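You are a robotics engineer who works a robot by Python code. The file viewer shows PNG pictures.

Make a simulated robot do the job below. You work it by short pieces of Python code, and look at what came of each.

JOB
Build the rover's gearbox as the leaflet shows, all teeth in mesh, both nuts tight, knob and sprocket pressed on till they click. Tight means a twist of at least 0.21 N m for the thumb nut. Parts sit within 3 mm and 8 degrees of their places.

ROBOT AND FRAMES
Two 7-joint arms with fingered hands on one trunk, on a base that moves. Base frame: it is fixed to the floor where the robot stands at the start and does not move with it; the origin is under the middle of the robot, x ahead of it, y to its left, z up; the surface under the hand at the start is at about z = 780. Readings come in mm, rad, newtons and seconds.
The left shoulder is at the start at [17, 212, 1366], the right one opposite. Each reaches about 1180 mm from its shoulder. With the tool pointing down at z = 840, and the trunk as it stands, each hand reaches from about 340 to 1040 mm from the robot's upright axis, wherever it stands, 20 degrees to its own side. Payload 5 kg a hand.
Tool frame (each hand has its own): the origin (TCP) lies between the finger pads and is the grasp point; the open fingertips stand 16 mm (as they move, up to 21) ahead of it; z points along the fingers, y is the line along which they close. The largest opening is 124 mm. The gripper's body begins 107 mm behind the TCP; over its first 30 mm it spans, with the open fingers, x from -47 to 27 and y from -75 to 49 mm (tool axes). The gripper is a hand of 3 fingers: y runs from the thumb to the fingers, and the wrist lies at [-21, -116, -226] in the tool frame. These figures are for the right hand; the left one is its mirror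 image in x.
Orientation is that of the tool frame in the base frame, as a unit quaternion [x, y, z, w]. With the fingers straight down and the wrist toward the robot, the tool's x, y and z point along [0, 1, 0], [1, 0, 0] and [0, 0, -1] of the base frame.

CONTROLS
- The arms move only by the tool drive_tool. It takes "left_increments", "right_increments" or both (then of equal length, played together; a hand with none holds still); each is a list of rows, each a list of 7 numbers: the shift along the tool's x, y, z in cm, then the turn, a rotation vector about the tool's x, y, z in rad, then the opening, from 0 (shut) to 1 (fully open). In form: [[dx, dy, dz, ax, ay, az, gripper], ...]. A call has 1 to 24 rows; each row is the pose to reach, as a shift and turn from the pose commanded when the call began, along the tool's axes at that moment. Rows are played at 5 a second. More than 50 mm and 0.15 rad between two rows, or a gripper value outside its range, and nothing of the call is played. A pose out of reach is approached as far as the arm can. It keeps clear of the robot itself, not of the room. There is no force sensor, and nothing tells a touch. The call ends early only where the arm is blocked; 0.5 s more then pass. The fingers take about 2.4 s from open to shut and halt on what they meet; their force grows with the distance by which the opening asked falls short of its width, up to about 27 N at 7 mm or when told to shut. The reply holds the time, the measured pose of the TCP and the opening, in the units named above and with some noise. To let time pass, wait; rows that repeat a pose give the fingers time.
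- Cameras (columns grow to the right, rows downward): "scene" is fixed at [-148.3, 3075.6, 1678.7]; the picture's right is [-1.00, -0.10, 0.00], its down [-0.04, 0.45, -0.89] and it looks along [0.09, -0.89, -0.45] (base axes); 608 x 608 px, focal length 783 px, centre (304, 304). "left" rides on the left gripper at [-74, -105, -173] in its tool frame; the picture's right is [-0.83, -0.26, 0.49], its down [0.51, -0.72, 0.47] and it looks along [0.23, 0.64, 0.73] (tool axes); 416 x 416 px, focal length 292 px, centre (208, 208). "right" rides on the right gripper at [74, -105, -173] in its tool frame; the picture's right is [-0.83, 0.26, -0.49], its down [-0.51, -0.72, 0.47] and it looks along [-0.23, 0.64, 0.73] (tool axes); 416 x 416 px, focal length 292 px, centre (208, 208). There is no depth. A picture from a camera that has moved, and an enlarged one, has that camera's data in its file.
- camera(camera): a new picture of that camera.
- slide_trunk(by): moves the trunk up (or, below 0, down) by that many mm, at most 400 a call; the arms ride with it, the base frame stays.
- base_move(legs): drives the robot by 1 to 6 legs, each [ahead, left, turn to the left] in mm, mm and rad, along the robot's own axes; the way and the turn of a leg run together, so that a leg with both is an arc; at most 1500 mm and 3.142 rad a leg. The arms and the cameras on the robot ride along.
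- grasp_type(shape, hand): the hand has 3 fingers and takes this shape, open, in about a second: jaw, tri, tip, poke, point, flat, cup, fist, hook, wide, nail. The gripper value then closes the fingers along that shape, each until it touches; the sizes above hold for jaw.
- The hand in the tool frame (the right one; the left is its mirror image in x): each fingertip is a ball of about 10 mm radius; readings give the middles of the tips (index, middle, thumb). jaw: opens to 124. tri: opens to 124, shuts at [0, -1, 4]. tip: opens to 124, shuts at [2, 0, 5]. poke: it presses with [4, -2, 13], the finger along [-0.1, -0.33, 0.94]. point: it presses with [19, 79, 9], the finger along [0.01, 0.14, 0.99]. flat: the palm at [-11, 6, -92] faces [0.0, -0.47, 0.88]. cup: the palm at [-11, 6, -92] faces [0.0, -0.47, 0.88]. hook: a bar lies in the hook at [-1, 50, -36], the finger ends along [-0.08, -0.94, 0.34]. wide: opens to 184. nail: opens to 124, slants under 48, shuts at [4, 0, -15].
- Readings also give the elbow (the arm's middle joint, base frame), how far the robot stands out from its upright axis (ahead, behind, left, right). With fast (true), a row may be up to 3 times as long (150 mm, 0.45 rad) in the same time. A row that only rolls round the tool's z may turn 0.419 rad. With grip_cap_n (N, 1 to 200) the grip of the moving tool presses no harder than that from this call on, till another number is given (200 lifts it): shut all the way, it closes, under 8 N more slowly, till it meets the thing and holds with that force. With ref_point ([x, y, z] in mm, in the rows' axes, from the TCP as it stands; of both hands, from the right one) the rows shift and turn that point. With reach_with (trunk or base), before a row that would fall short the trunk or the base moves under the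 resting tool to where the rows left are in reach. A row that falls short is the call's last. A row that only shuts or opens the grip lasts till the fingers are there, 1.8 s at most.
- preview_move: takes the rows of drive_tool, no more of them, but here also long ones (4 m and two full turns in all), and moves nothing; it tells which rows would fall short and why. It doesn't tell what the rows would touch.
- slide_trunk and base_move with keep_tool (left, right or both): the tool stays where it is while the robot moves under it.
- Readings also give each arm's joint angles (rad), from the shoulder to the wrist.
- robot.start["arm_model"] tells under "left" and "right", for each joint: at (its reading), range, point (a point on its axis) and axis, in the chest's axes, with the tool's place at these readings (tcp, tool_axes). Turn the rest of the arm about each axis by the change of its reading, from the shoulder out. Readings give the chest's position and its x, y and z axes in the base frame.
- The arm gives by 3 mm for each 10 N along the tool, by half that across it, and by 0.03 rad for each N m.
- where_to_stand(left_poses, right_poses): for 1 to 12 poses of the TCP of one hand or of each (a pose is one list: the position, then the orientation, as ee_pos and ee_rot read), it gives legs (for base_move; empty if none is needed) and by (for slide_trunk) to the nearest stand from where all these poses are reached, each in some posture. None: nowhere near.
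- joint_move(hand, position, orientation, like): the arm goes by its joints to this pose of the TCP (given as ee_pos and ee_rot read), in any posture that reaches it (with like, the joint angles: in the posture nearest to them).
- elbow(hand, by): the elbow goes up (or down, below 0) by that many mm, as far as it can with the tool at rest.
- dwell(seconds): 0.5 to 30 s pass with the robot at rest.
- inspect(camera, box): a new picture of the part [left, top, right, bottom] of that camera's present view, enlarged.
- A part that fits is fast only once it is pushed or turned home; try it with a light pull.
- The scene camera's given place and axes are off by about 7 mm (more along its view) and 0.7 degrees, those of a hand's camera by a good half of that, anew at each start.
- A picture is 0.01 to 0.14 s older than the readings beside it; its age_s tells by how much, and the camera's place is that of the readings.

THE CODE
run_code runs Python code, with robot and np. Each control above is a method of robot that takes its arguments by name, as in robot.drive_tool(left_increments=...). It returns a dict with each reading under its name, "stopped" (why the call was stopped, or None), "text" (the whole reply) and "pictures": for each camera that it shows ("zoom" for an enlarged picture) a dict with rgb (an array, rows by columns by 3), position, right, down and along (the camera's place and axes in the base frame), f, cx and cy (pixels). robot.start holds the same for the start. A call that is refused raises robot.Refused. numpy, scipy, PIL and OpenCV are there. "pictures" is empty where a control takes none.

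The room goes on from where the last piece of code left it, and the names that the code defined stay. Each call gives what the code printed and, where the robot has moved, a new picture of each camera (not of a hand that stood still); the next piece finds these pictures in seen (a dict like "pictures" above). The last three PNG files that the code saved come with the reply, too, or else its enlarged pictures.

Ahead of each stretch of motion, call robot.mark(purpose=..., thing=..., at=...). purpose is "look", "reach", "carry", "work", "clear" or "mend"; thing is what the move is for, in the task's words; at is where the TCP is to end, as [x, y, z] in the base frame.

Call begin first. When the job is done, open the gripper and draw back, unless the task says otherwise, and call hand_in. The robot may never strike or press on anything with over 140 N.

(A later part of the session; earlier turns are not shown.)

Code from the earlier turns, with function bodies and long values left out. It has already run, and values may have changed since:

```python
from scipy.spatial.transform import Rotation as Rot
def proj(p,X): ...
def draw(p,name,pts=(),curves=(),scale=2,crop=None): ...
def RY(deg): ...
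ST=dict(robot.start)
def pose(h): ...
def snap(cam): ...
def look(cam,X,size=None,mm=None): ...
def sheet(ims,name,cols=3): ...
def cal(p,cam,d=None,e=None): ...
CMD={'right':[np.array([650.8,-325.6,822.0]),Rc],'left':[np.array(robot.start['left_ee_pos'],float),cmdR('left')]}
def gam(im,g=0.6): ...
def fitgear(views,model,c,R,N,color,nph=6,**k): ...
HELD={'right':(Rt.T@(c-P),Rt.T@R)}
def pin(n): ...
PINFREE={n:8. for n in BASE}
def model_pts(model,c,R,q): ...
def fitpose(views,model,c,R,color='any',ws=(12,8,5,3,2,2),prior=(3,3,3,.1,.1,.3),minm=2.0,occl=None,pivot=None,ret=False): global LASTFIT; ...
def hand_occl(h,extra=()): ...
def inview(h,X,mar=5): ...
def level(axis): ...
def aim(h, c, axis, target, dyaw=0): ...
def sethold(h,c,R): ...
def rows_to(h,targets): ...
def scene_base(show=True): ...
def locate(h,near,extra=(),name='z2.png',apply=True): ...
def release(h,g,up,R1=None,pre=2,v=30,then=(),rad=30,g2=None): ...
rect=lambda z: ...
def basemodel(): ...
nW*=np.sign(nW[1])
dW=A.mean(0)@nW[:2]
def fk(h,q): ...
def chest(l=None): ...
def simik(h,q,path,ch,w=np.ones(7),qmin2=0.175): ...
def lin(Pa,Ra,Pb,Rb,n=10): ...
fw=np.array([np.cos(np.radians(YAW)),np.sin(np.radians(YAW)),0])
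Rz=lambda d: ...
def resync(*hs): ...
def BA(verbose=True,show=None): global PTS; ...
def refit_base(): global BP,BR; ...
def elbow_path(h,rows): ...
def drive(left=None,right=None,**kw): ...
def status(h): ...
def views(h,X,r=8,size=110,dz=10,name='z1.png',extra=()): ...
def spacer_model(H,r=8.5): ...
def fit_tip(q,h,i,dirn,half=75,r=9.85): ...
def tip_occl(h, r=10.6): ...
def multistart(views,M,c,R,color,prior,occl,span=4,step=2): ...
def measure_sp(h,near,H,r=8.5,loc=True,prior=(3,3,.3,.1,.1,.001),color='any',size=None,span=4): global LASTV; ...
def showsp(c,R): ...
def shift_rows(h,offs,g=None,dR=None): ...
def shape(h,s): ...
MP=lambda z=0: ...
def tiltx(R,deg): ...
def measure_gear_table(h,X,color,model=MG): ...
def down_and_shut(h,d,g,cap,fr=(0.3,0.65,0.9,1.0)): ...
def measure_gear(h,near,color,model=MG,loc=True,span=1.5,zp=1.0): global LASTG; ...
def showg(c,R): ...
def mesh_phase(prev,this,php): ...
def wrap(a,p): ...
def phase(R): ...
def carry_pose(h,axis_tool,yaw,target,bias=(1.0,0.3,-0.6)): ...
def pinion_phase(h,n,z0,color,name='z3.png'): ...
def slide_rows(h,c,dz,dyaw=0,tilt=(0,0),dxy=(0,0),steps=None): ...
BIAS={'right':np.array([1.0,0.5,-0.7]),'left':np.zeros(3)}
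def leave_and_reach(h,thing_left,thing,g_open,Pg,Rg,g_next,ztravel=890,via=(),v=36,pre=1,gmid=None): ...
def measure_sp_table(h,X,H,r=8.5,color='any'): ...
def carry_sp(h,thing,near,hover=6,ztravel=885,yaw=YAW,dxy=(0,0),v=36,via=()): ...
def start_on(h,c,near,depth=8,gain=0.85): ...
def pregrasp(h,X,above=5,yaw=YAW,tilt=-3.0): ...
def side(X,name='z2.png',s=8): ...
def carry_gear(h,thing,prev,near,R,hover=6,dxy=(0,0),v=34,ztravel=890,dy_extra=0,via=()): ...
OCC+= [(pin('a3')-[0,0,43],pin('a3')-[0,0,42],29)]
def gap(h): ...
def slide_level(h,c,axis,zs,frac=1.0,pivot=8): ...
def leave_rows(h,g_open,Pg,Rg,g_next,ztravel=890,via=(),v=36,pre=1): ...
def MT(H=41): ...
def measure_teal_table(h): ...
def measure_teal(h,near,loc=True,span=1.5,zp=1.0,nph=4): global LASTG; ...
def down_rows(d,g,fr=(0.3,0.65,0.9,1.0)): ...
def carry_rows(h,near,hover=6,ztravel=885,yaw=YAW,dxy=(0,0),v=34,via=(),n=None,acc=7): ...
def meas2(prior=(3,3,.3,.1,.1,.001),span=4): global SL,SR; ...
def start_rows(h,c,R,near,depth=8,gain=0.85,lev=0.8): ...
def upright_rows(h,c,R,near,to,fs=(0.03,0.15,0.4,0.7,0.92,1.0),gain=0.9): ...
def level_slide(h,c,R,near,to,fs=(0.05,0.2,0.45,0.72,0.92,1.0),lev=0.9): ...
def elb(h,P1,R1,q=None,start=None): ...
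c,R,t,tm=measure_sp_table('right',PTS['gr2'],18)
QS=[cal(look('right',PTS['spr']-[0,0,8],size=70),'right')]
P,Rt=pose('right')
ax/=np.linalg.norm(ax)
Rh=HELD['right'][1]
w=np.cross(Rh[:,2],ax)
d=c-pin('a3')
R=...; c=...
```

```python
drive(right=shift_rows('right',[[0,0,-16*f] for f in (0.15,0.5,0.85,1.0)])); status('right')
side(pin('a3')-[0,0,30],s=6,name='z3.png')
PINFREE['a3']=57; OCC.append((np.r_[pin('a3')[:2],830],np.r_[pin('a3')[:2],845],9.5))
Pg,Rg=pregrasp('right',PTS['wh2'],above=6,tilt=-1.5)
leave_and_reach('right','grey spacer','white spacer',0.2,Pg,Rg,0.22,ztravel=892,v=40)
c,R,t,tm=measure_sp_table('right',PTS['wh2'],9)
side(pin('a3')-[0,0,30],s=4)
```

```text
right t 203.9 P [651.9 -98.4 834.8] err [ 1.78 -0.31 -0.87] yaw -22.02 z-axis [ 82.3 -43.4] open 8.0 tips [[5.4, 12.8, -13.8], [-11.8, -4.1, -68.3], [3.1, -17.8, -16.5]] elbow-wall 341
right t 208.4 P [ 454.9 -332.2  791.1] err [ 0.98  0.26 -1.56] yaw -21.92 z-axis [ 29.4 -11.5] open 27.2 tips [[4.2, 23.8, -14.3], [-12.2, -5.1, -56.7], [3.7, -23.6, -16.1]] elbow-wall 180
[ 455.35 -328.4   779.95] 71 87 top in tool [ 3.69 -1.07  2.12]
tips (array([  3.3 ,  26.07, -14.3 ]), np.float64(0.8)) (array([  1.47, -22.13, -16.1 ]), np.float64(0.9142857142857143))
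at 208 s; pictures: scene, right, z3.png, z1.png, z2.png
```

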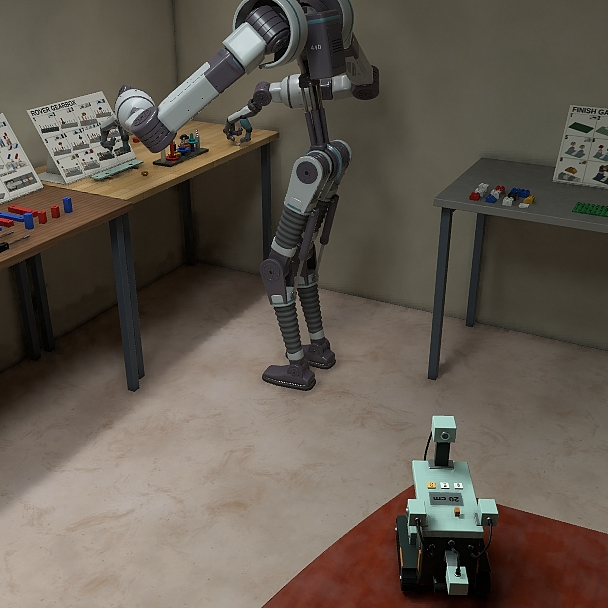

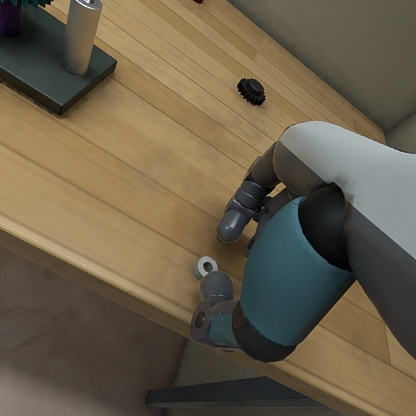

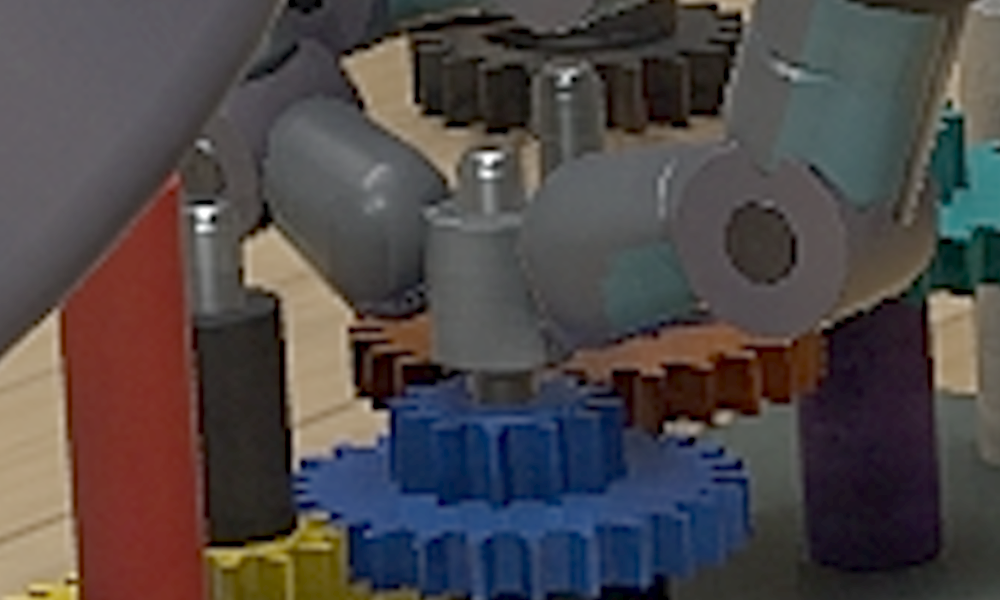

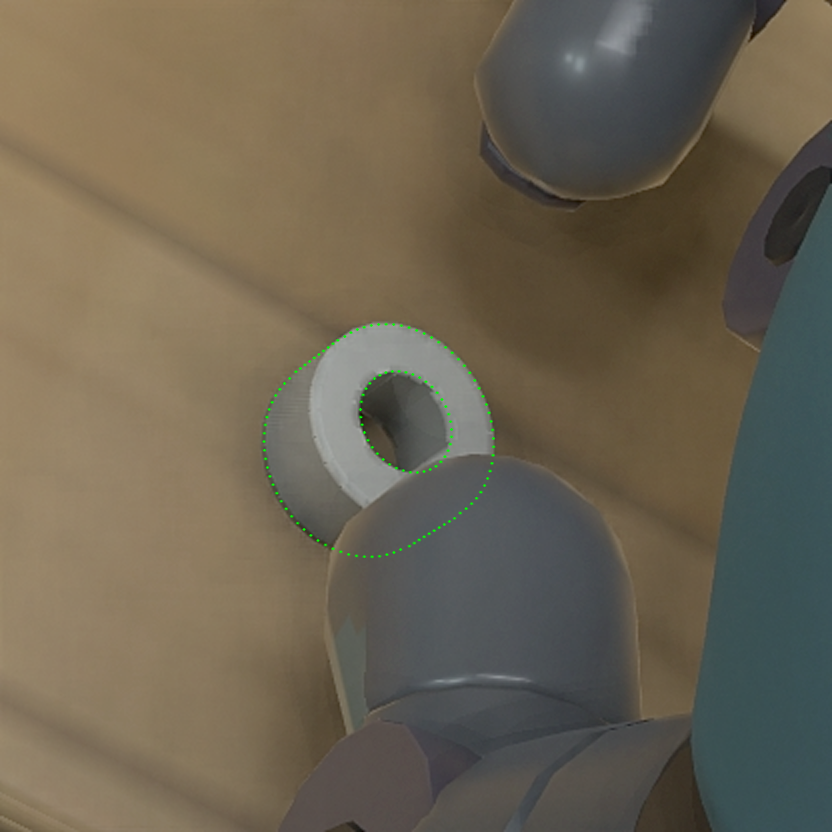

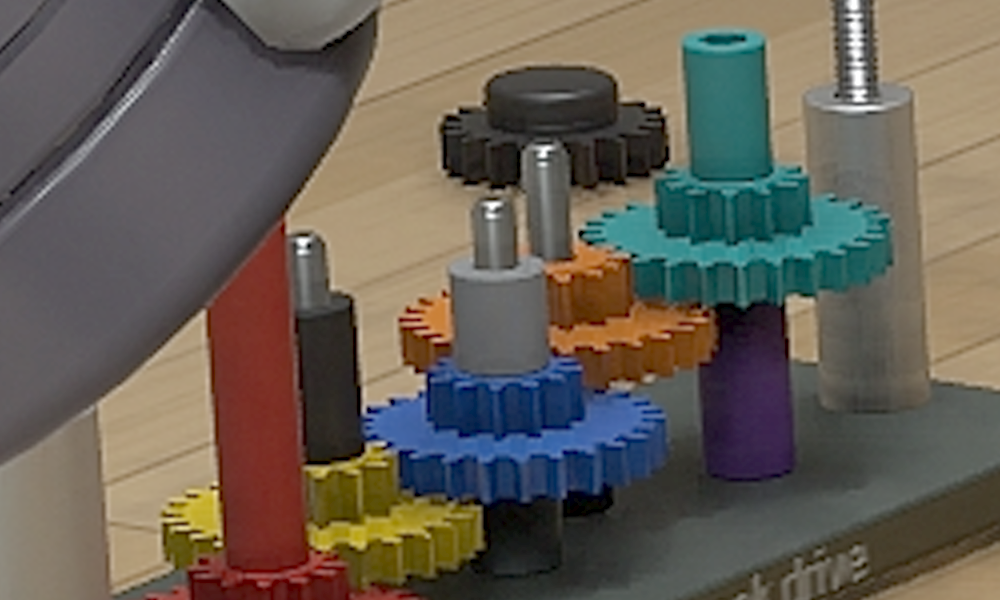

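```python
d=t-np.array([3.2,0.3,-12.8]); print(d)
down_and_shut('right',d,0.22,5); print(gap('right'))
P,Rt=pose('right'); HELD['right']=(Rt.T@(c-P),Rt.T@R)
c,R=measure_sp('right',None,9,loc=False,span=2)
```

```text
[ 0.49 -1.37 14.92]
right t 210.6 P [ 454.9 -331.1  776. ] err [ 1.7   0.54 -1.71] yaw -21.92 z-axis [ 29.4 -11.5] open 10.5 tips [[4.9, 12.8, -14.9], [-11.5, -5.4, -60.9], [2.6, -18.4, -16.7]] elbow-wall 182
31.2
hand only [ 455.25 -327.22  779.92] [-29.04  28.07] 49 59
in tool [ 3.73 -0.99 -3.96] [  15.56   -5.83 -999.86]
at 211 s; pictures: scene, right, z1.png
```

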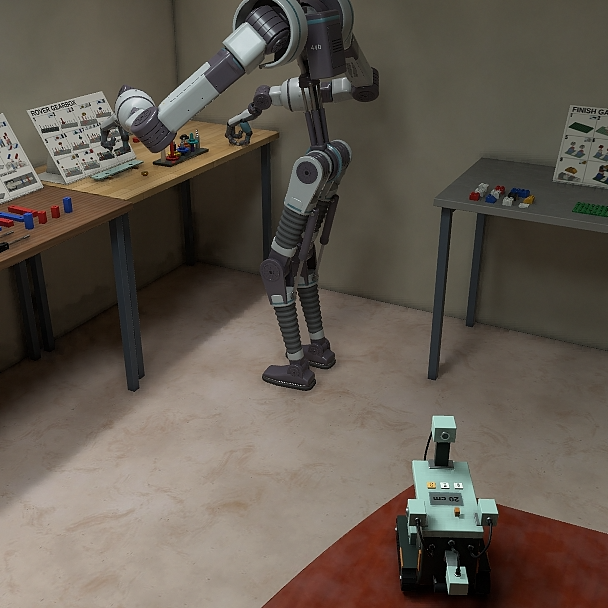

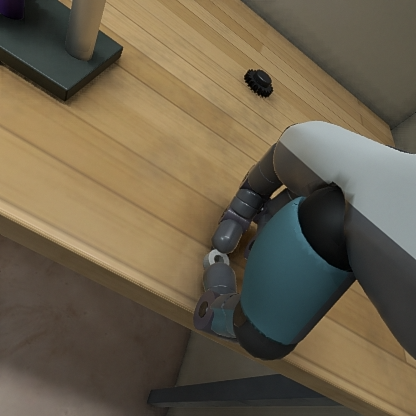

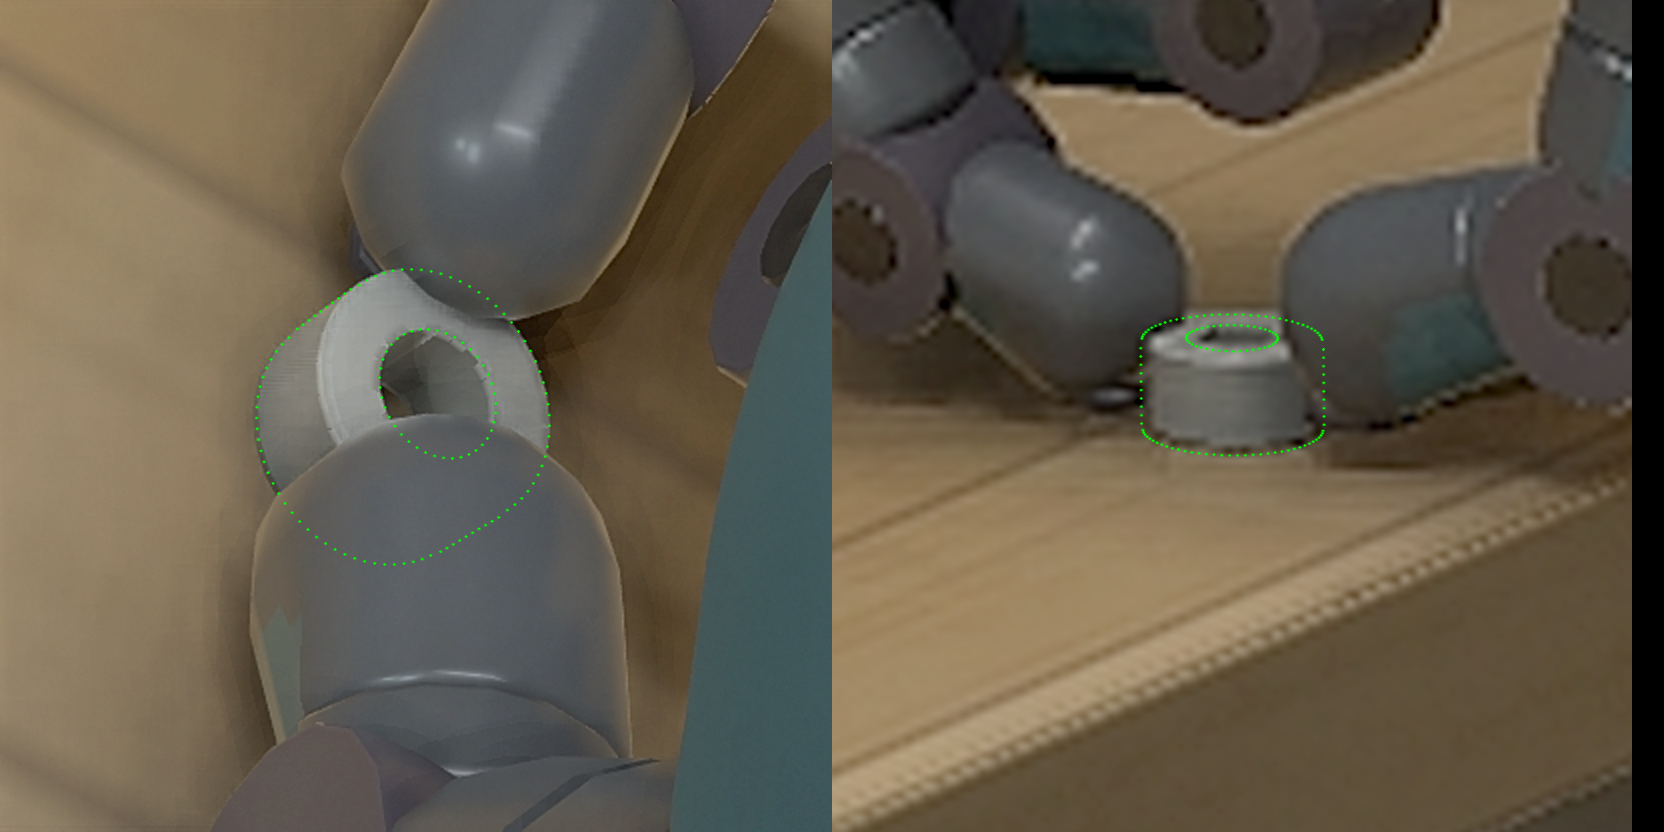

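```python
ax=np.array([0.003,0.01,-1.0]); ax/=np.linalg.norm(ax); Rh=HELD['right'][1]; w=np.cross(Rh[:,2],ax); HELD['right']=(np.array([3.3,-1.2,-4.0]),Rot.from_rotvec(w).as_matrix()@Rh)
BIAS['right']=np.array([1.5,0.5,-1.1])
carry_sp('right','white spacer','a4',hover=6,ztravel=892,v=38)
c,R=measure_sp('right','a4',9)
```

```text
right t 214.1 P [ 649.8 -137.4  862.4] err [0.84 0.24 0.34] yaw -22.11 z-axis [10.6 -4.9] open 8.0 tips [[5.2, 11.9, -14.5], [-11.4, -3.5, -68.0], [2.6, -16.9, -15.9]] elbow-wall 314
base seen off by [ 0.25 -0.62  0.98] [-3.89  1.3  -0.94] 95 104
tool vs command [ 0.59  0.84 -0.66] [-0.08 -1.48 -1.02]
hand only [-2.26  3.93  6.33] [-138.01   39.58] 50 62
in tool [ 6.11 -3.8  -3.91] [ -11.69 -131.48 -991.25]
at 214 s; pictures: scene, right, z1.png
```

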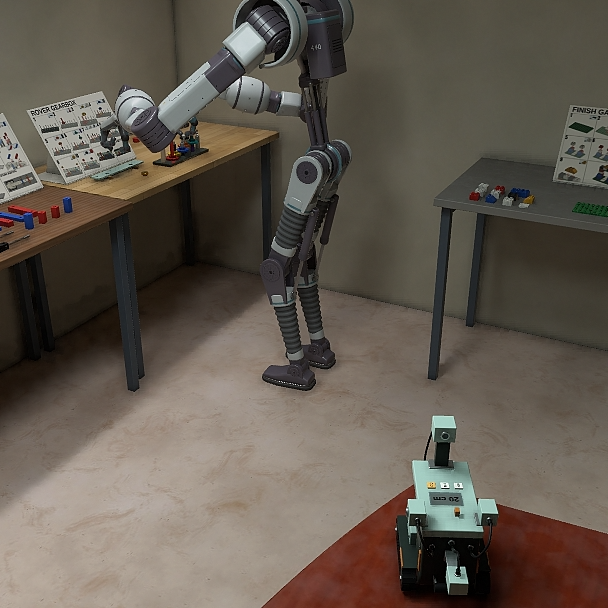

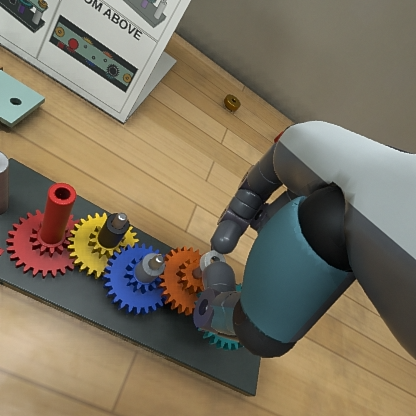

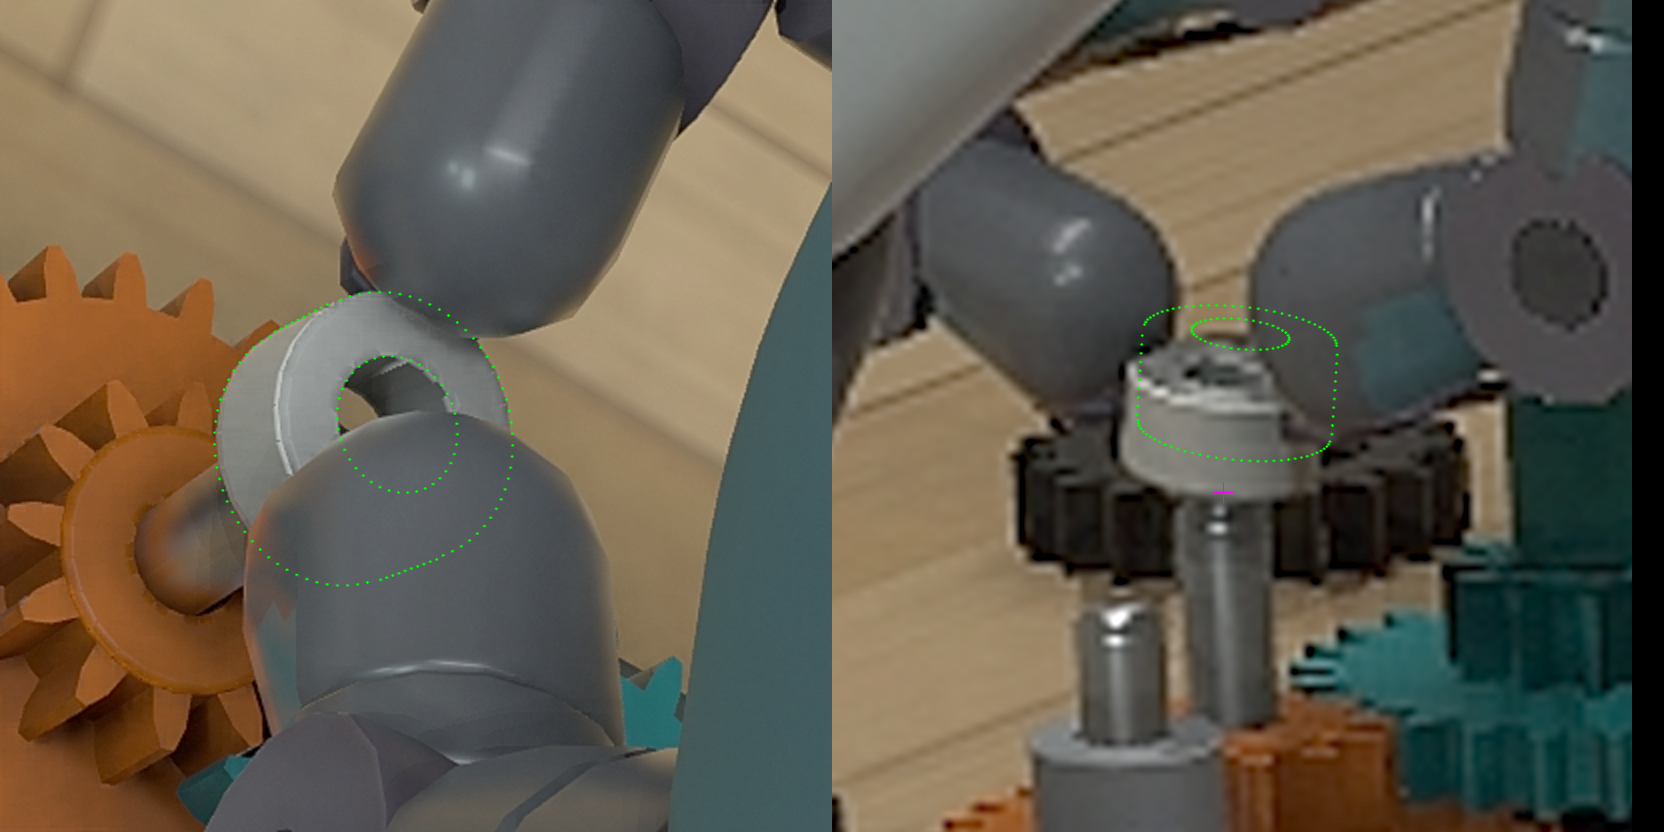

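```python
q,qs,M,near,H=LASTV; qs2=dict(qs); qs2['model']=[('bore',4.27,9),('ring',8.4,8.8),('side',8.5,0.8,8.4),('front',8.4,0.3)]; qs2['wscale']=0.35; qs2['wt']=3
best=None
for dz in (-2.5,-3,-3.5,-4):
    v=(c-q['position']); v/=-v[2]; c1=c-v*dz
    r=fitpose([q,qs2],M,c1,R,'any',ws=(6,4,3,2),prior=(3,3,2,.1,.1,.001),occl=tip_occl('right',9.5)); print(dz,r[0]-pin('a4'),r[1][:2,2]*1000,r[2:])
    if best is None or r[2]>best[2]: best=r
c1,R1=best[:2]; showsp(c1,R1)
```

```text
-2.5 [-0.61  1.97  3.3 ] [-159.62   47.69] (85, 90)
-3 [-0.26  1.47  2.15] [-136.13   25.69] (108, 124)
-3.5 [-0.24  1.46  2.14] [-140.47   27.66] (114, 122)
-4 [-0.25  1.47  2.14] [-138.55   26.86] (111, 120)
at 214 s; pictures: z1.png
```

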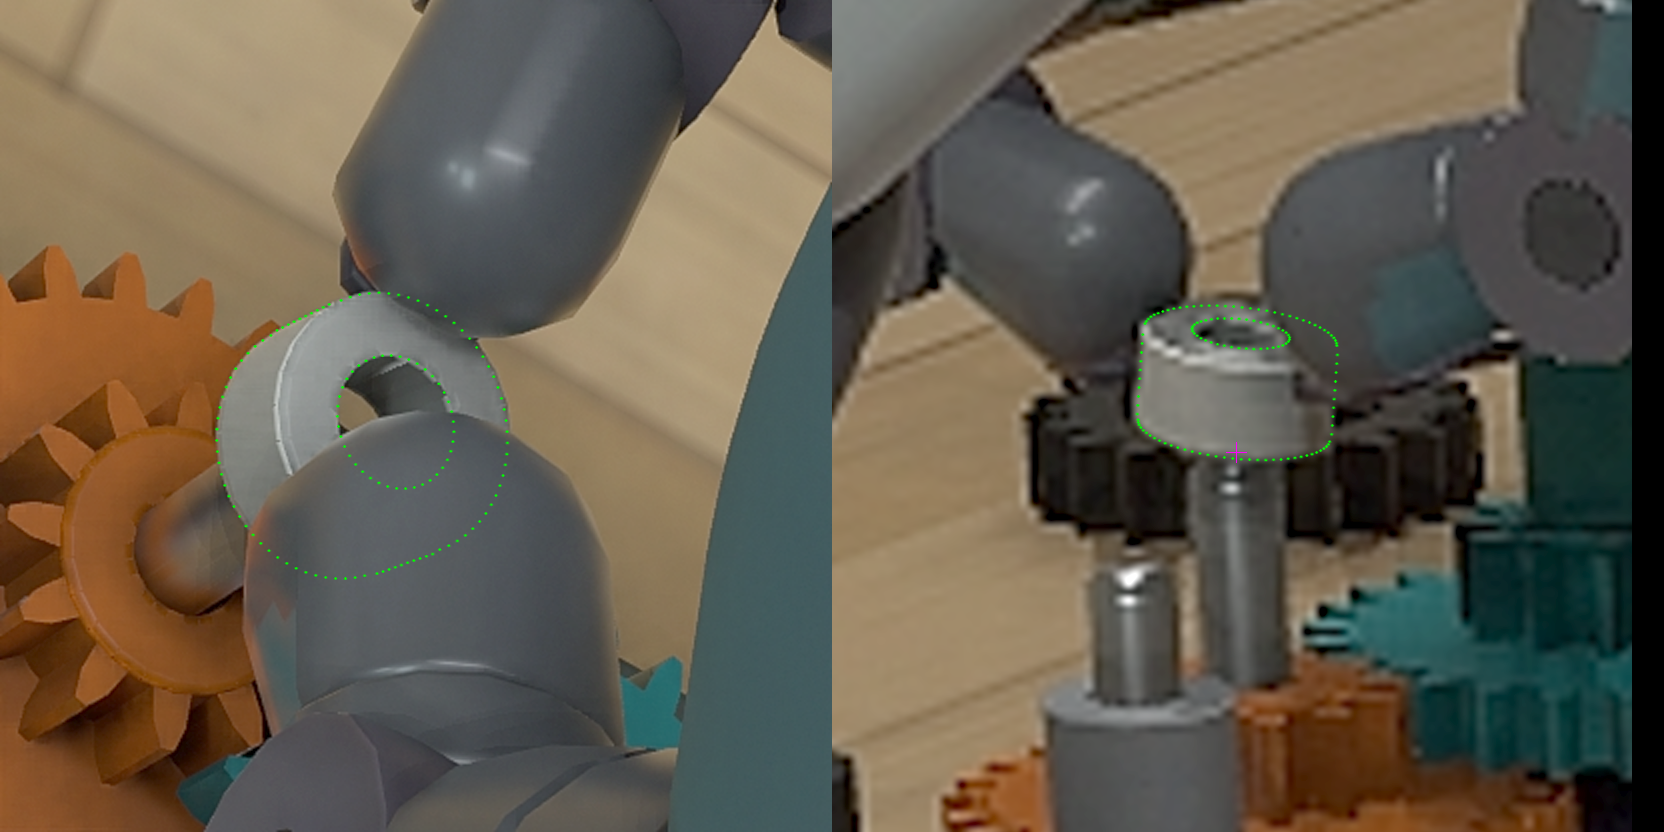

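```python
c,R=c1,R1; sethold('right',c,R); d=c-pin('a4'); P,Rc=CMD['right']; rv=Rot.from_matrix(level(R[:,2])).as_rotvec()*0.8; T=[]
for k,z in ((0.5,0.5),(1,0),(1,-1.5),(1,-3.5),(1,-6.5),(1,-9.5)):
    D=Rot.from_rotvec(rv*k).as_matrix(); T.append((c+D@(P-c)+[-0.9*d[0]*k,-0.9*d[1]*k,z],D@Rc,None))
drive(right=rows_to('right',T)); status('right')
c,R=measure_sp('right','a4',9,prior=(3,3,1.5,.1,.1,.001),span=2)
```

```text
in tool [ 4.57 -1.04  0.31] [ -23.67 -129.29 -991.32]
right t 215.7 P [ 650.3 -137.5  851.9] err [ 1.02  1.47 -0.69] yaw -22.12 z-axis [-105.9   17.8] open 8.0 tips [[5.2, 11.9, -14.5], [-11.4, -3.5, -68.0], [2.6, -16.9, -15.9]] elbow-wall 326
base seen off by [0.91 0.48 0.13] [ 0.92 -1.66 -0.11] 115 118
tool vs command [ 0.1   0.98 -0.81] [-4.45  5.4  -0.43]
hand only [ 0.01  0.2  -6.56] [-25.49  -1.66] 51 59
in tool [ 4.66 -0.7  -0.68] [ -35.84 -128.82 -991.02]
at 216 s; pictures: scene, right, z1.png
```

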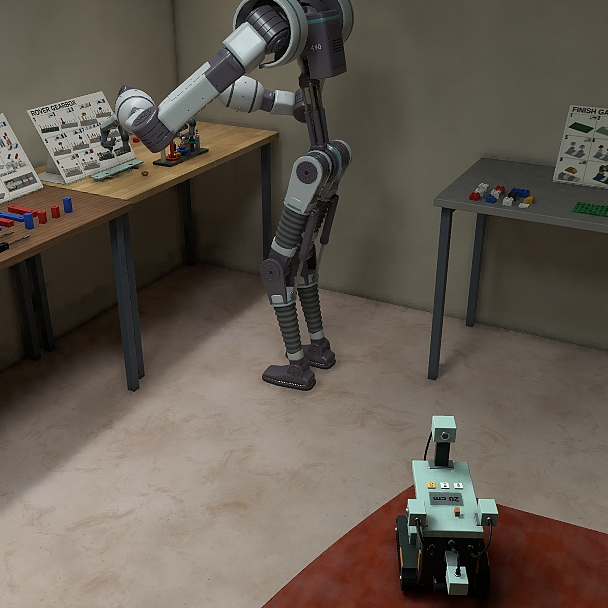

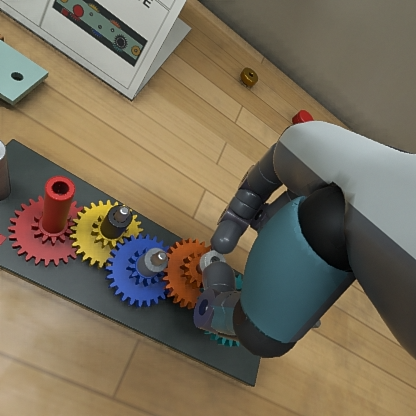

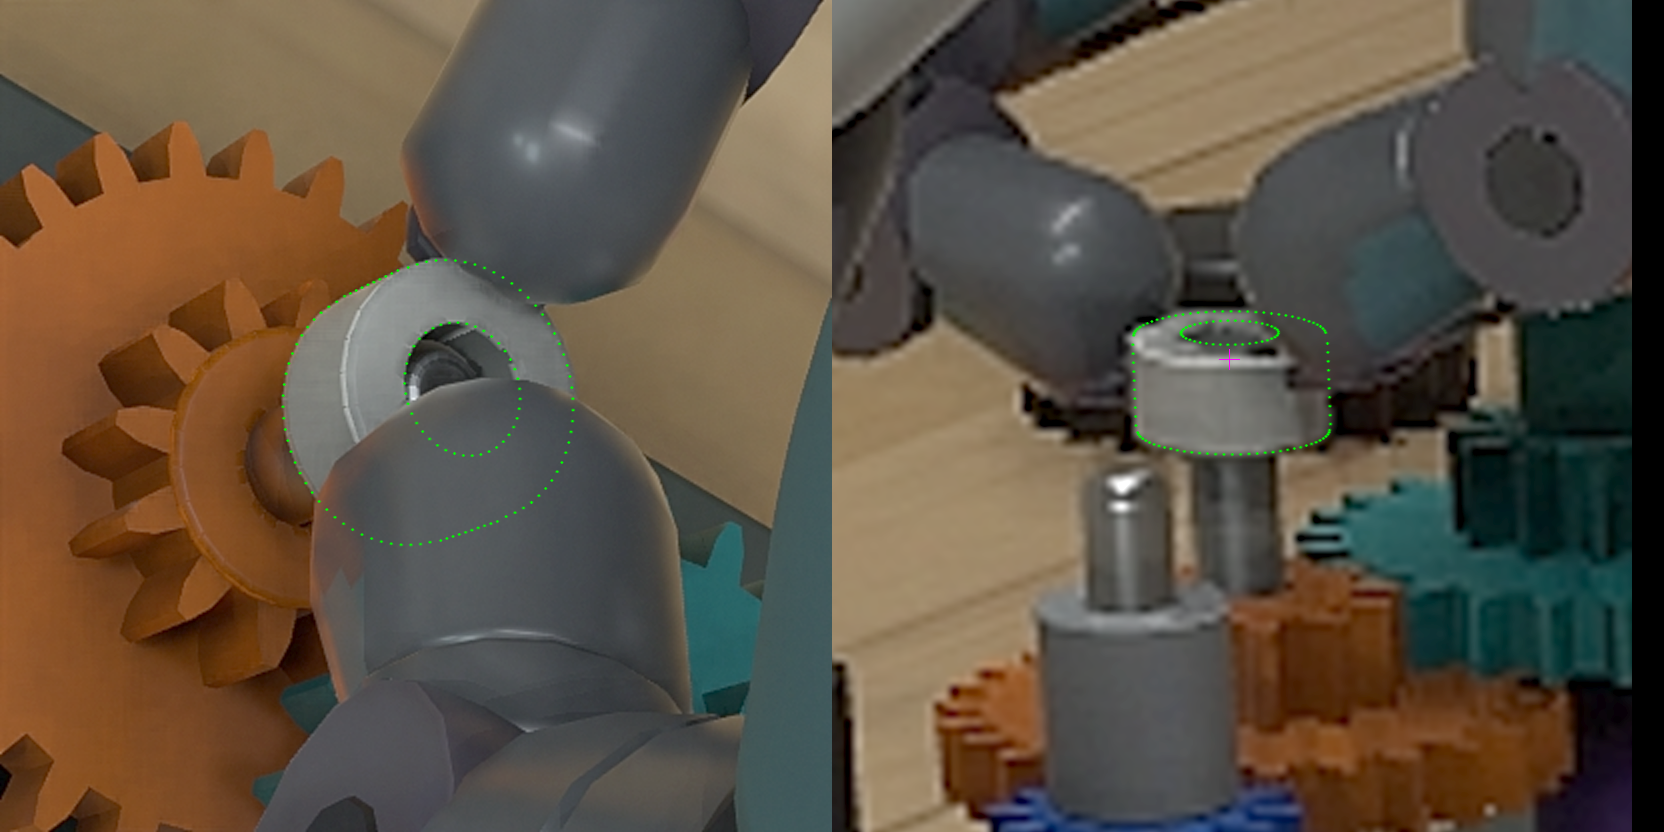

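```python
snap('left'); snap('scene')
QN2=[cal(look('right',PTS['nut2']-[0,0,7]),'right')]; qk=cal(look('right',PTS['knob']-[0,0,7]),'right')
q1=cal(look('left',PTS['nut1']-[0,0,7]),'left'); q1s=cal(look('scene',PTS['nut1']-[0,0,7]),'scene')
def crop(q,X,s,w=416):
    im=gam(draw(q,None,scale=s),.7); u,v=(proj(q,X)*s).astype(int); u=int(np.clip(u,w,im.shape[1]-w)); v=int(np.clip(v,w,im.shape[0]-w)); return im[v-w:v+w,u-w:u+w]
sheet([crop(QN2[0],PTS['nut2']-[0,0,7],5),crop(qk,PTS['knob']-[0,0,7],4),crop(q1,PTS['nut1']-[0,0,7],2),crop(q1s,PTS['nut1']-[0,0,7],10)],'z1.png',2)
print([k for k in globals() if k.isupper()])
```

```text
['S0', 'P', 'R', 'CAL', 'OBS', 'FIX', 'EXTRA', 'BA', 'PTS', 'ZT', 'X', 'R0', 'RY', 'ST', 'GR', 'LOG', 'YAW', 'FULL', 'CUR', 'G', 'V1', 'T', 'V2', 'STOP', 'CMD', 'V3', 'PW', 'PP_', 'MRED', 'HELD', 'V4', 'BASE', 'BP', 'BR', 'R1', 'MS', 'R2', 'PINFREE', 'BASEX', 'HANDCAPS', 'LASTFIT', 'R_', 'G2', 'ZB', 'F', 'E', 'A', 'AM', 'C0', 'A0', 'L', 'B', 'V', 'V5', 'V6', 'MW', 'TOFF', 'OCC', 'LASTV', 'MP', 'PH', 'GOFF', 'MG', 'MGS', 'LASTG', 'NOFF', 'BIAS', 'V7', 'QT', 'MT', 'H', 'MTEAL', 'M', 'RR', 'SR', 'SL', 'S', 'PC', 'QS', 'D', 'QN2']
at 216 s; pictures: z1.png
```

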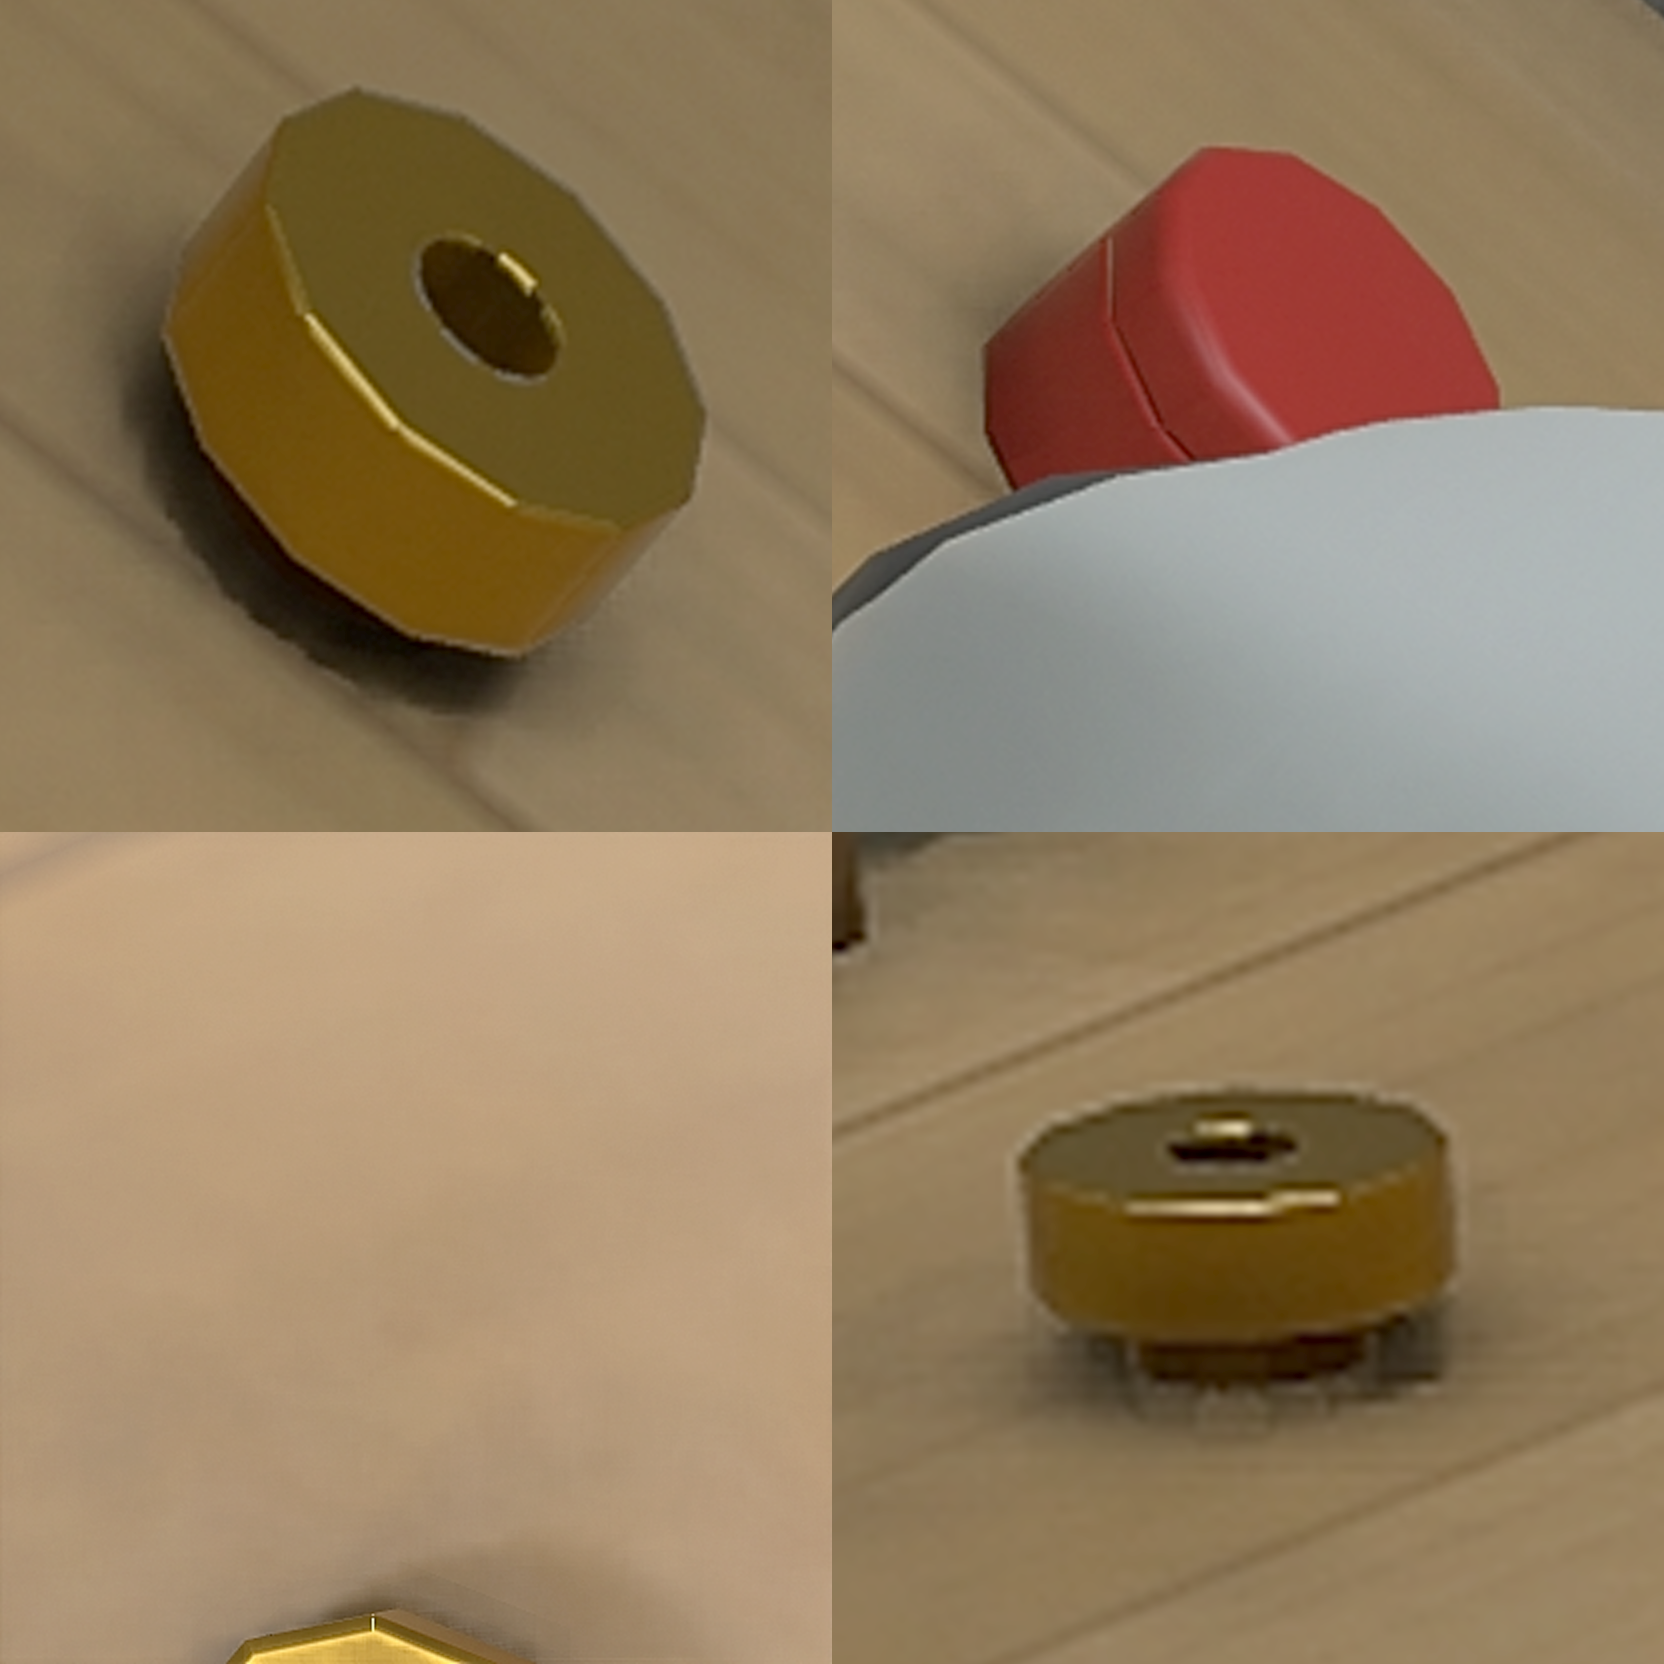

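```python
_mp0=model_pts if '_mp0' not in globals() else _mp0
def model_pts(model,c,R,q):
    Ps=[];Ts=[];Ns=[]; cam=R.T@(q['position']-c)
    for m in model:
        if m[0]=='ngon':
            a=np.arange(m[1]+1)*2*np.pi/m[1]; V=np.c_[m[2]*np.cos(a),m[2]*np.sin(a),np.full(len(a),m[3])]; P=[];T=[]
            for A,B in zip(V[:-1],V[1:]):
                for f in np.linspace(0.1,0.9,8): P.append(A+(B-A)*f); T.append((B-A)/np.linalg.norm(B-A))
            P=np.array(P);T=np.array(T); Nn=np.c_[T[:,1],-T[:,0],0*T[:,0]]; fr=((cam-P)*Nn).sum(1)
            k={'all':fr<1e9,'front':fr>0,'back':fr<0}[m[4]]; P,T,Nn=P[k],T[k],Nn[k]
        else: P,T,Nn=_mp0([m],c,R,q)
        Ps.append(P);Ts.append(T);Ns.append(Nn)
    return np.vstack(Ps),np.vstack(Ts),np.vstack(Ns)
def MN(r=15,z0=4,z1=14,b=4.2): return [('ngon',12,r-0.15,z1-0.15,'back'),('ngon',12,r-0.15,z0+0.15,'front'),('bore',b,z1)]
for r in (14,14.5,15,15.5):
    for z0,z1 in ((4,14),(5,14),(4,13),(5,15)):
        res=fitgear(QN2,MN(r,z0,z1),np.r_[PTS['nut2'][:2],780],np.eye(3),12,'any',nph=4,ws=(12,8,5,3,2,2),prior=(4,4,.05,.002,.002,.3)); print(r,z0,z1,res[0],res[2:],round(phase(res[1])%30,1),round(float(np.sqrt(np.mean(np.minimum(LASTFIT[1]**2,4)))),2))
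for yaw in (-22,-10,0,10):
    for tl in (0,-3,-6):
        Pg,Rg=pregrasp('right',np.r_[PTS['nut2'][:2],781],0,yaw,tl); print(yaw,tl,robot.preview_move(right_increments=rows_to('right',[(Pg,Rg,0.35)]))['text'][:160].replace('\n',' '))
```

```text
14 4 14 [ 967.24 -242.97  780.  ] (94, 105) 0.6 0.64
14 5 14 [ 967.13 -242.89  780.  ] (123, 137) 0.8 0.62
14 4 13 [ 968.68 -243.77  780.  ] (102, 137) 3.0 0.77
14 5 15 [ 965.67 -242.05  780.  ] (93, 95) 1.7 0.45
14.5 4 14 [ 966.95 -242.83  780.  ] (91, 96) 29.5 0.57
14.5 5 14 [ 967.02 -242.83  780.  ] (117, 126) 27.9 0.68
14.5 4 13 [ 968.52 -243.7   780.  ] (123, 128) 29.8 0.49
14.5 5 15 [ 965.42 -241.88  780.  ] (86, 99) 25.9 0.64
15 4 14 [ 966.95 -242.76  780.  ] (66, 79) 4.7 0.93
15 5 14 [ 967.08 -242.81  780.  ] (76, 86) 22.6 0.68
15 4 13 [ 968.59 -243.69  780.  ] (83, 94) 23.5 0.69
15 5 15 [ 965.41 -241.89  780.  ] (63, 75) 8.1 0.91
15.5 4 14 [ 967.11 -242.87  780.  ] (62, 67) 19.4 0.5
15.5 5 14 [ 967.13 -242.86  780.  ] (51, 57) 20.1 0.53
15.5 4 13 [ 968.67 -243.69  780.  ] (53, 60) 19.8 0.59
15.5 5 15 [ 965.57 -241.98  780.  ] (63, 66) 20.1 0.52
-22 0 right hand would fall short: row 1 (row 1: the arm is stretched; short by 7.0 mm and 0.0 rad; the last pose is in reach with the trunk moved by -100.0 mm; with 
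-22 -3 every row is in reach right fingertips at the last pose, as now bent (base frame): [[978.0, -245.0, 793.0], [954.0, -255.0, 845.0], [950.0, -237.0, 793.0]]
-22 -6 every row is in reach right fingertips at the last pose, as now bent (base frame): [[977.0, -245.0, 794.0], [951.0, -253.0, 845.0], [949.0, -237.0, 792.0]]
-10 0 right hand would fall short: row 1 (row 1: the arm is stretched; short by 14.0 mm and 0.017 rad; the last pose is in reach with the trunk moved by -100.0 mm; wi
-10 -3 right hand would fall short: row 1 (row 1: the arm is stretched; short by 6.0 mm and 0.0 rad; the last pose is in reach with the trunk moved by -100.0 mm; with 
-10 -6 every row is in reach right fingertips at the last pose, as now bent (base frame): [[977.0, -242.0, 794.0], [953.0, -256.0, 845.0], [948.0, -240.0, 792.0]]
0 0 right hand would fall short: row 1 (row 1: the arm is stretched; short by 22.0 mm and 0.017 rad; the last pose is in reach with the trunk moved by -150.0 mm; wi
0 -3 right hand would fall short: row 1 (row 1: the arm is stretched; short by 16.0 mm and 0.017 rad; the last pose is in reach with the trunk moved by -100.0 mm; wi
0 -6 right hand would fall short: row 1 (row 1: the arm is stretched; short by 9.0 mm and 0.017 rad; the last pose is in reach with the trunk moved by -100.0 mm; wit
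10 0 right hand would fall short: row 1 (row 1: the arm is stretched; short by 33.0 mm and 0.052 rad; the last pose is in reach with the trunk moved by -150.0 mm; wi
10 -3 right hand would fall short: row 1 (row 1: the arm is stretched; short by 28.0 mm and 0.052 rad; the last pose is in reach with the trunk moved by -150.0 mm; wi
10 -6 right hand would fall short: row 1 (row 1: the arm is stretched; short by 23.0 mm and 0.035 rad; the last pose is in reach with the trunk moved by -150.0 mm; wi
at 216 s; pictures: scene
```

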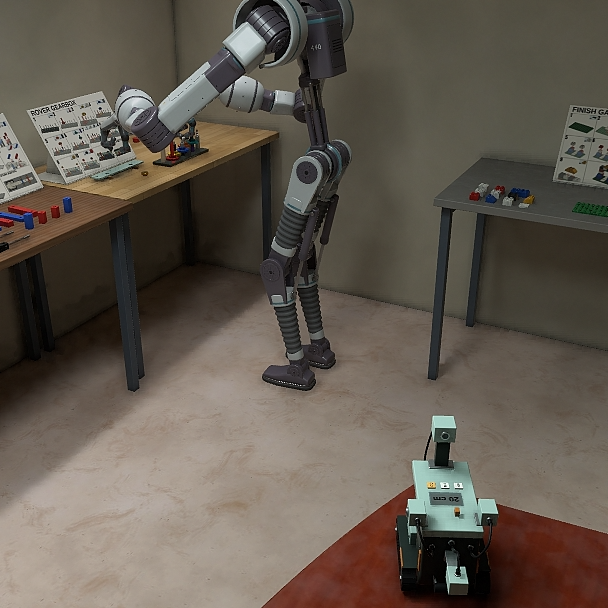

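```python
print({k:ST[k] for k in ST if 'elbow' in k or 'stand' in k or 'chest' in k or 'base' in k or 'trunk' in k}); print(list(ST.keys()))
RNG=np.array(robot.start['arm_model']['right']['range'])
def sweep(h,near,fwd,z=868,tilt=0,dz=0,q0=None):
    C,A=chest(); ch=(C+np.r_[fw[:2]*fwd,dz],A); X=np.r_[pin(near)[:2],z]
    P,R=CMD[h]; P=P+np.r_[fw[:2]*fwd,dz]; R1=tiltx(RY(-22),tilt); rv=Rot.from_matrix(R.T@R1).as_rotvec()
    q=simik(h,ST[h+'_joint angles'],[(P+(X-P)*f,R@Rot.from_rotvec(rv*f).as_matrix()) for f in np.linspace(.1,1,10)],ch)[-1][0]; out={}
    for sg in (1,-1):
        ys=[-22+sg*k for k in range(0,181,10)]; o=simik(h,q,[(X,tiltx(RY(y),tilt)) for y in ys],ch)
        for y,(qq,e) in zip(ys,o): out[y+22]=(qq,e)
    return out
for h,n in (('right','post2'),('left','post1')):
    for f in (0,70):
        o=sweep(h,n,f); print(h,f)
        for y in range(-150,151,30): qq,e=o[y]; print('  ',y,qq,'wall %.0f'%(e@nW-dW),'elbow z %.0f'%e[2],'OUT' if ((qq<RNG[:,0])|(qq>RNG[:,1])).any() else '')
```

```text
{'left_elbow': [565.0, 602.2, 1069.3], 'right_elbow': [135.7, -200.9, 987.1], 'trunk travel left (down, up)': [-549.0, 15.0], 'stands out': [824.0, 260.0, 555.0, 540.0], 'chest position': [112.5, 287.7, 1369.6], 'chest axes': [[0.9139, -0.3649, -0.1777], [0.3708, 0.9287, 0.0], [0.165, -0.0659, 0.9841]]}
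['stopped', 'text', 'time_s', 'left_ee_pos', 'left_ee_rot', 'left_opening', 'left_shape', 'left_fingertips', 'left_joint angles', 'left_elbow', 'right_ee_pos', 'right_ee_rot', 'right_opening', 'right_shape', 'right_fingertips', 'right_joint angles', 'right_elbow', 'trunk travel left (down, up)', 'robot x, y, heading', 'stands out', 'chest position', 'chest axes', 'pictures', 'arm_model', "right joints allow a turn about the tool's z of", 'stopped in row 10 (right hand)', "left joints allow a turn about the tool's z of"]
right 0
   -150 [ 0.78  0.18 -0.27  1.33  0.02 -2.48  2.67] wall 483 elbow z 995 OUT
   -120 [ 0.69  0.18 -0.31  1.5  -0.28 -2.35  2.07] wall 485 elbow z 970 OUT
   -90 [ 0.58  0.21 -0.32  1.68 -0.38 -2.12  1.6 ] wall 470 elbow z 946 OUT
   -60 [ 0.5   0.37 -0.39  1.84 -0.19 -1.87  1.3 ] wall 401 elbow z 949 
   -30 [ 0.45  0.53 -0.4   1.92  0.07 -1.57  0.98] wall 329 elbow z 971 
   0 [ 0.44  0.7  -0.42  1.92  0.42 -1.27  0.57] wall 264 elbow z 1012 
   30 [ 0.52  0.82 -0.49  1.83  0.88 -1.06  0.01] wall 220 elbow z 1058 
   60 [ 0.64  0.83 -0.57  1.67  1.32 -1.12 -0.67] wall 218 elbow z 1080 
   90 [ 0.78  0.77 -0.64  1.48  1.53 -1.4  -1.23] wall 242 elbow z 1088 
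   120 [ 0.93  0.69 -0.75  1.32  1.58 -1.69 -1.68] wall 274 elbow z 1101 
   150 [ 1.04  0.62 -0.89  1.22  1.52 -1.92 -2.11] wall 304 elbow z 1119 
right 70
   -150 [ 0.63  0.18 -0.22  1.57 -0.05 -2.57  2.63] wall 482 elbow z 956 OUT
   -120 [ 0.54  0.18 -0.27  1.71 -0.36 -2.41  2.01] wall 484 elbow z 937 OUT
   -90 [ 0.45  0.24 -0.31  1.87 -0.4  -2.18  1.59] wall 457 elbow z 924 OUT
   -60 [ 0.37  0.4  -0.37  2.01 -0.21 -1.93  1.31] wall 385 elbow z 935 
   -30 [ 0.31  0.58 -0.37  2.09  0.05 -1.61  1.02] wall 308 elbow z 967 
   0 [ 0.3   0.77 -0.38  2.08  0.4  -1.27  0.65] wall 236 elbow z 1019 
   30 [ 0.38  0.93 -0.46  1.99  0.85 -1.01  0.11] wall 187 elbow z 1078 
   60 [ 0.52  0.96 -0.56  1.85  1.32 -1.04 -0.59] wall 179 elbow z 1101 
   90 [ 0.66  0.89 -0.63  1.69  1.56 -1.32 -1.16] wall 200 elbow z 1098 
   120 [ 0.81  0.81 -0.74  1.55  1.62 -1.63 -1.59] wall 230 elbow z 1100 
   150 [ 0.93  0.73 -0.87  1.47  1.57 -1.88 -1.99] wall 258 elbow z 1109 
left 0
   -150 [ 1.26  0.27 -1.31  1.13  1.72 -1.63 -1.81] wall 1075 elbow z 1152 
   -120 [ 1.18  0.39 -1.24  1.31  1.67 -1.35 -1.34] wall 1134 elbow z 1132 
   -90 [ 1.12  0.5  -1.22  1.52  1.46 -1.06 -0.78] wall 1184 elbow z 1120 
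   -60 [ 1.04  0.56 -1.2   1.69  1.02 -0.95 -0.05] wall 1207 elbow z 1101 
   -30 [ 0.93  0.51 -1.11  1.8   0.54 -1.15  0.6 ] wall 1188 elbow z 1060 
   0 [ 0.85  0.4  -1.06  1.82  0.22 -1.48  1.06] wall 1138 elbow z 1022 
   30 [ 0.81  0.24 -1.01  1.73  0.01 -1.81  1.42] wall 1069 elbow z 998 
   60 [ 0.96  0.18 -1.13  1.57  0.17 -2.08  1.97] wall 1035 elbow z 1037 OUT
   90 [ 1.32  0.16 -1.56  1.37  0.94 -2.04  2.77] wall 1022 elbow z 1168 OUT
   120 [ 1.36  0.1  -1.56  1.18  1.25 -2.04  3.2 ] wall 996 elbow z 1183 OUT
   150 [ 1.34  0.1  -1.49  1.04  1.48 -1.99  3.61] wall 995 elbow z 1179 OUT
left 70
   -150 [ 1.23  0.37 -1.37  1.39  1.74 -1.54 -1.67] wall 1124 elbow z 1146 
   -120 [ 1.16  0.49 -1.31  1.54  1.66 -1.26 -1.22] wall 1178 elbow z 1132 
   -90 [ 1.1   0.59 -1.29  1.72  1.4  -1.   -0.63] wall 1221 elbow z 1124 
   -60 [ 1.    0.63 -1.23  1.88  0.91 -0.96  0.1 ] wall 1235 elbow z 1097 
   -30 [ 0.86  0.56 -1.14  1.97  0.46 -1.21  0.7 ] wall 1210 elbow z 1049 
   0 [ 0.78  0.44 -1.08  1.98  0.16 -1.56  1.12] wall 1155 elbow z 1006 
   30 [ 0.73  0.27 -1.03  1.89 -0.04 -1.9   1.46] wall 1082 elbow z 976 
   60 [ 0.81  0.18 -1.07  1.74  0.02 -2.19  1.92] wall 1035 elbow z 990 OUT
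   90 [ 1.05  0.18 -1.28  1.57  0.63 -2.28  2.71] wall 1031 elbow z 1068 OUT
   120 [ 1.27  0.17 -1.49  1.41  1.23 -2.12  3.36] wall 1029 elbow z 1147 OUT
   150 [ 1.22  0.18 -1.36  1.31  1.41 -2.07  3.78] wall 1034 elbow z 1131 OUT
at 216 s; pictures: none, as the robot has not moved
```

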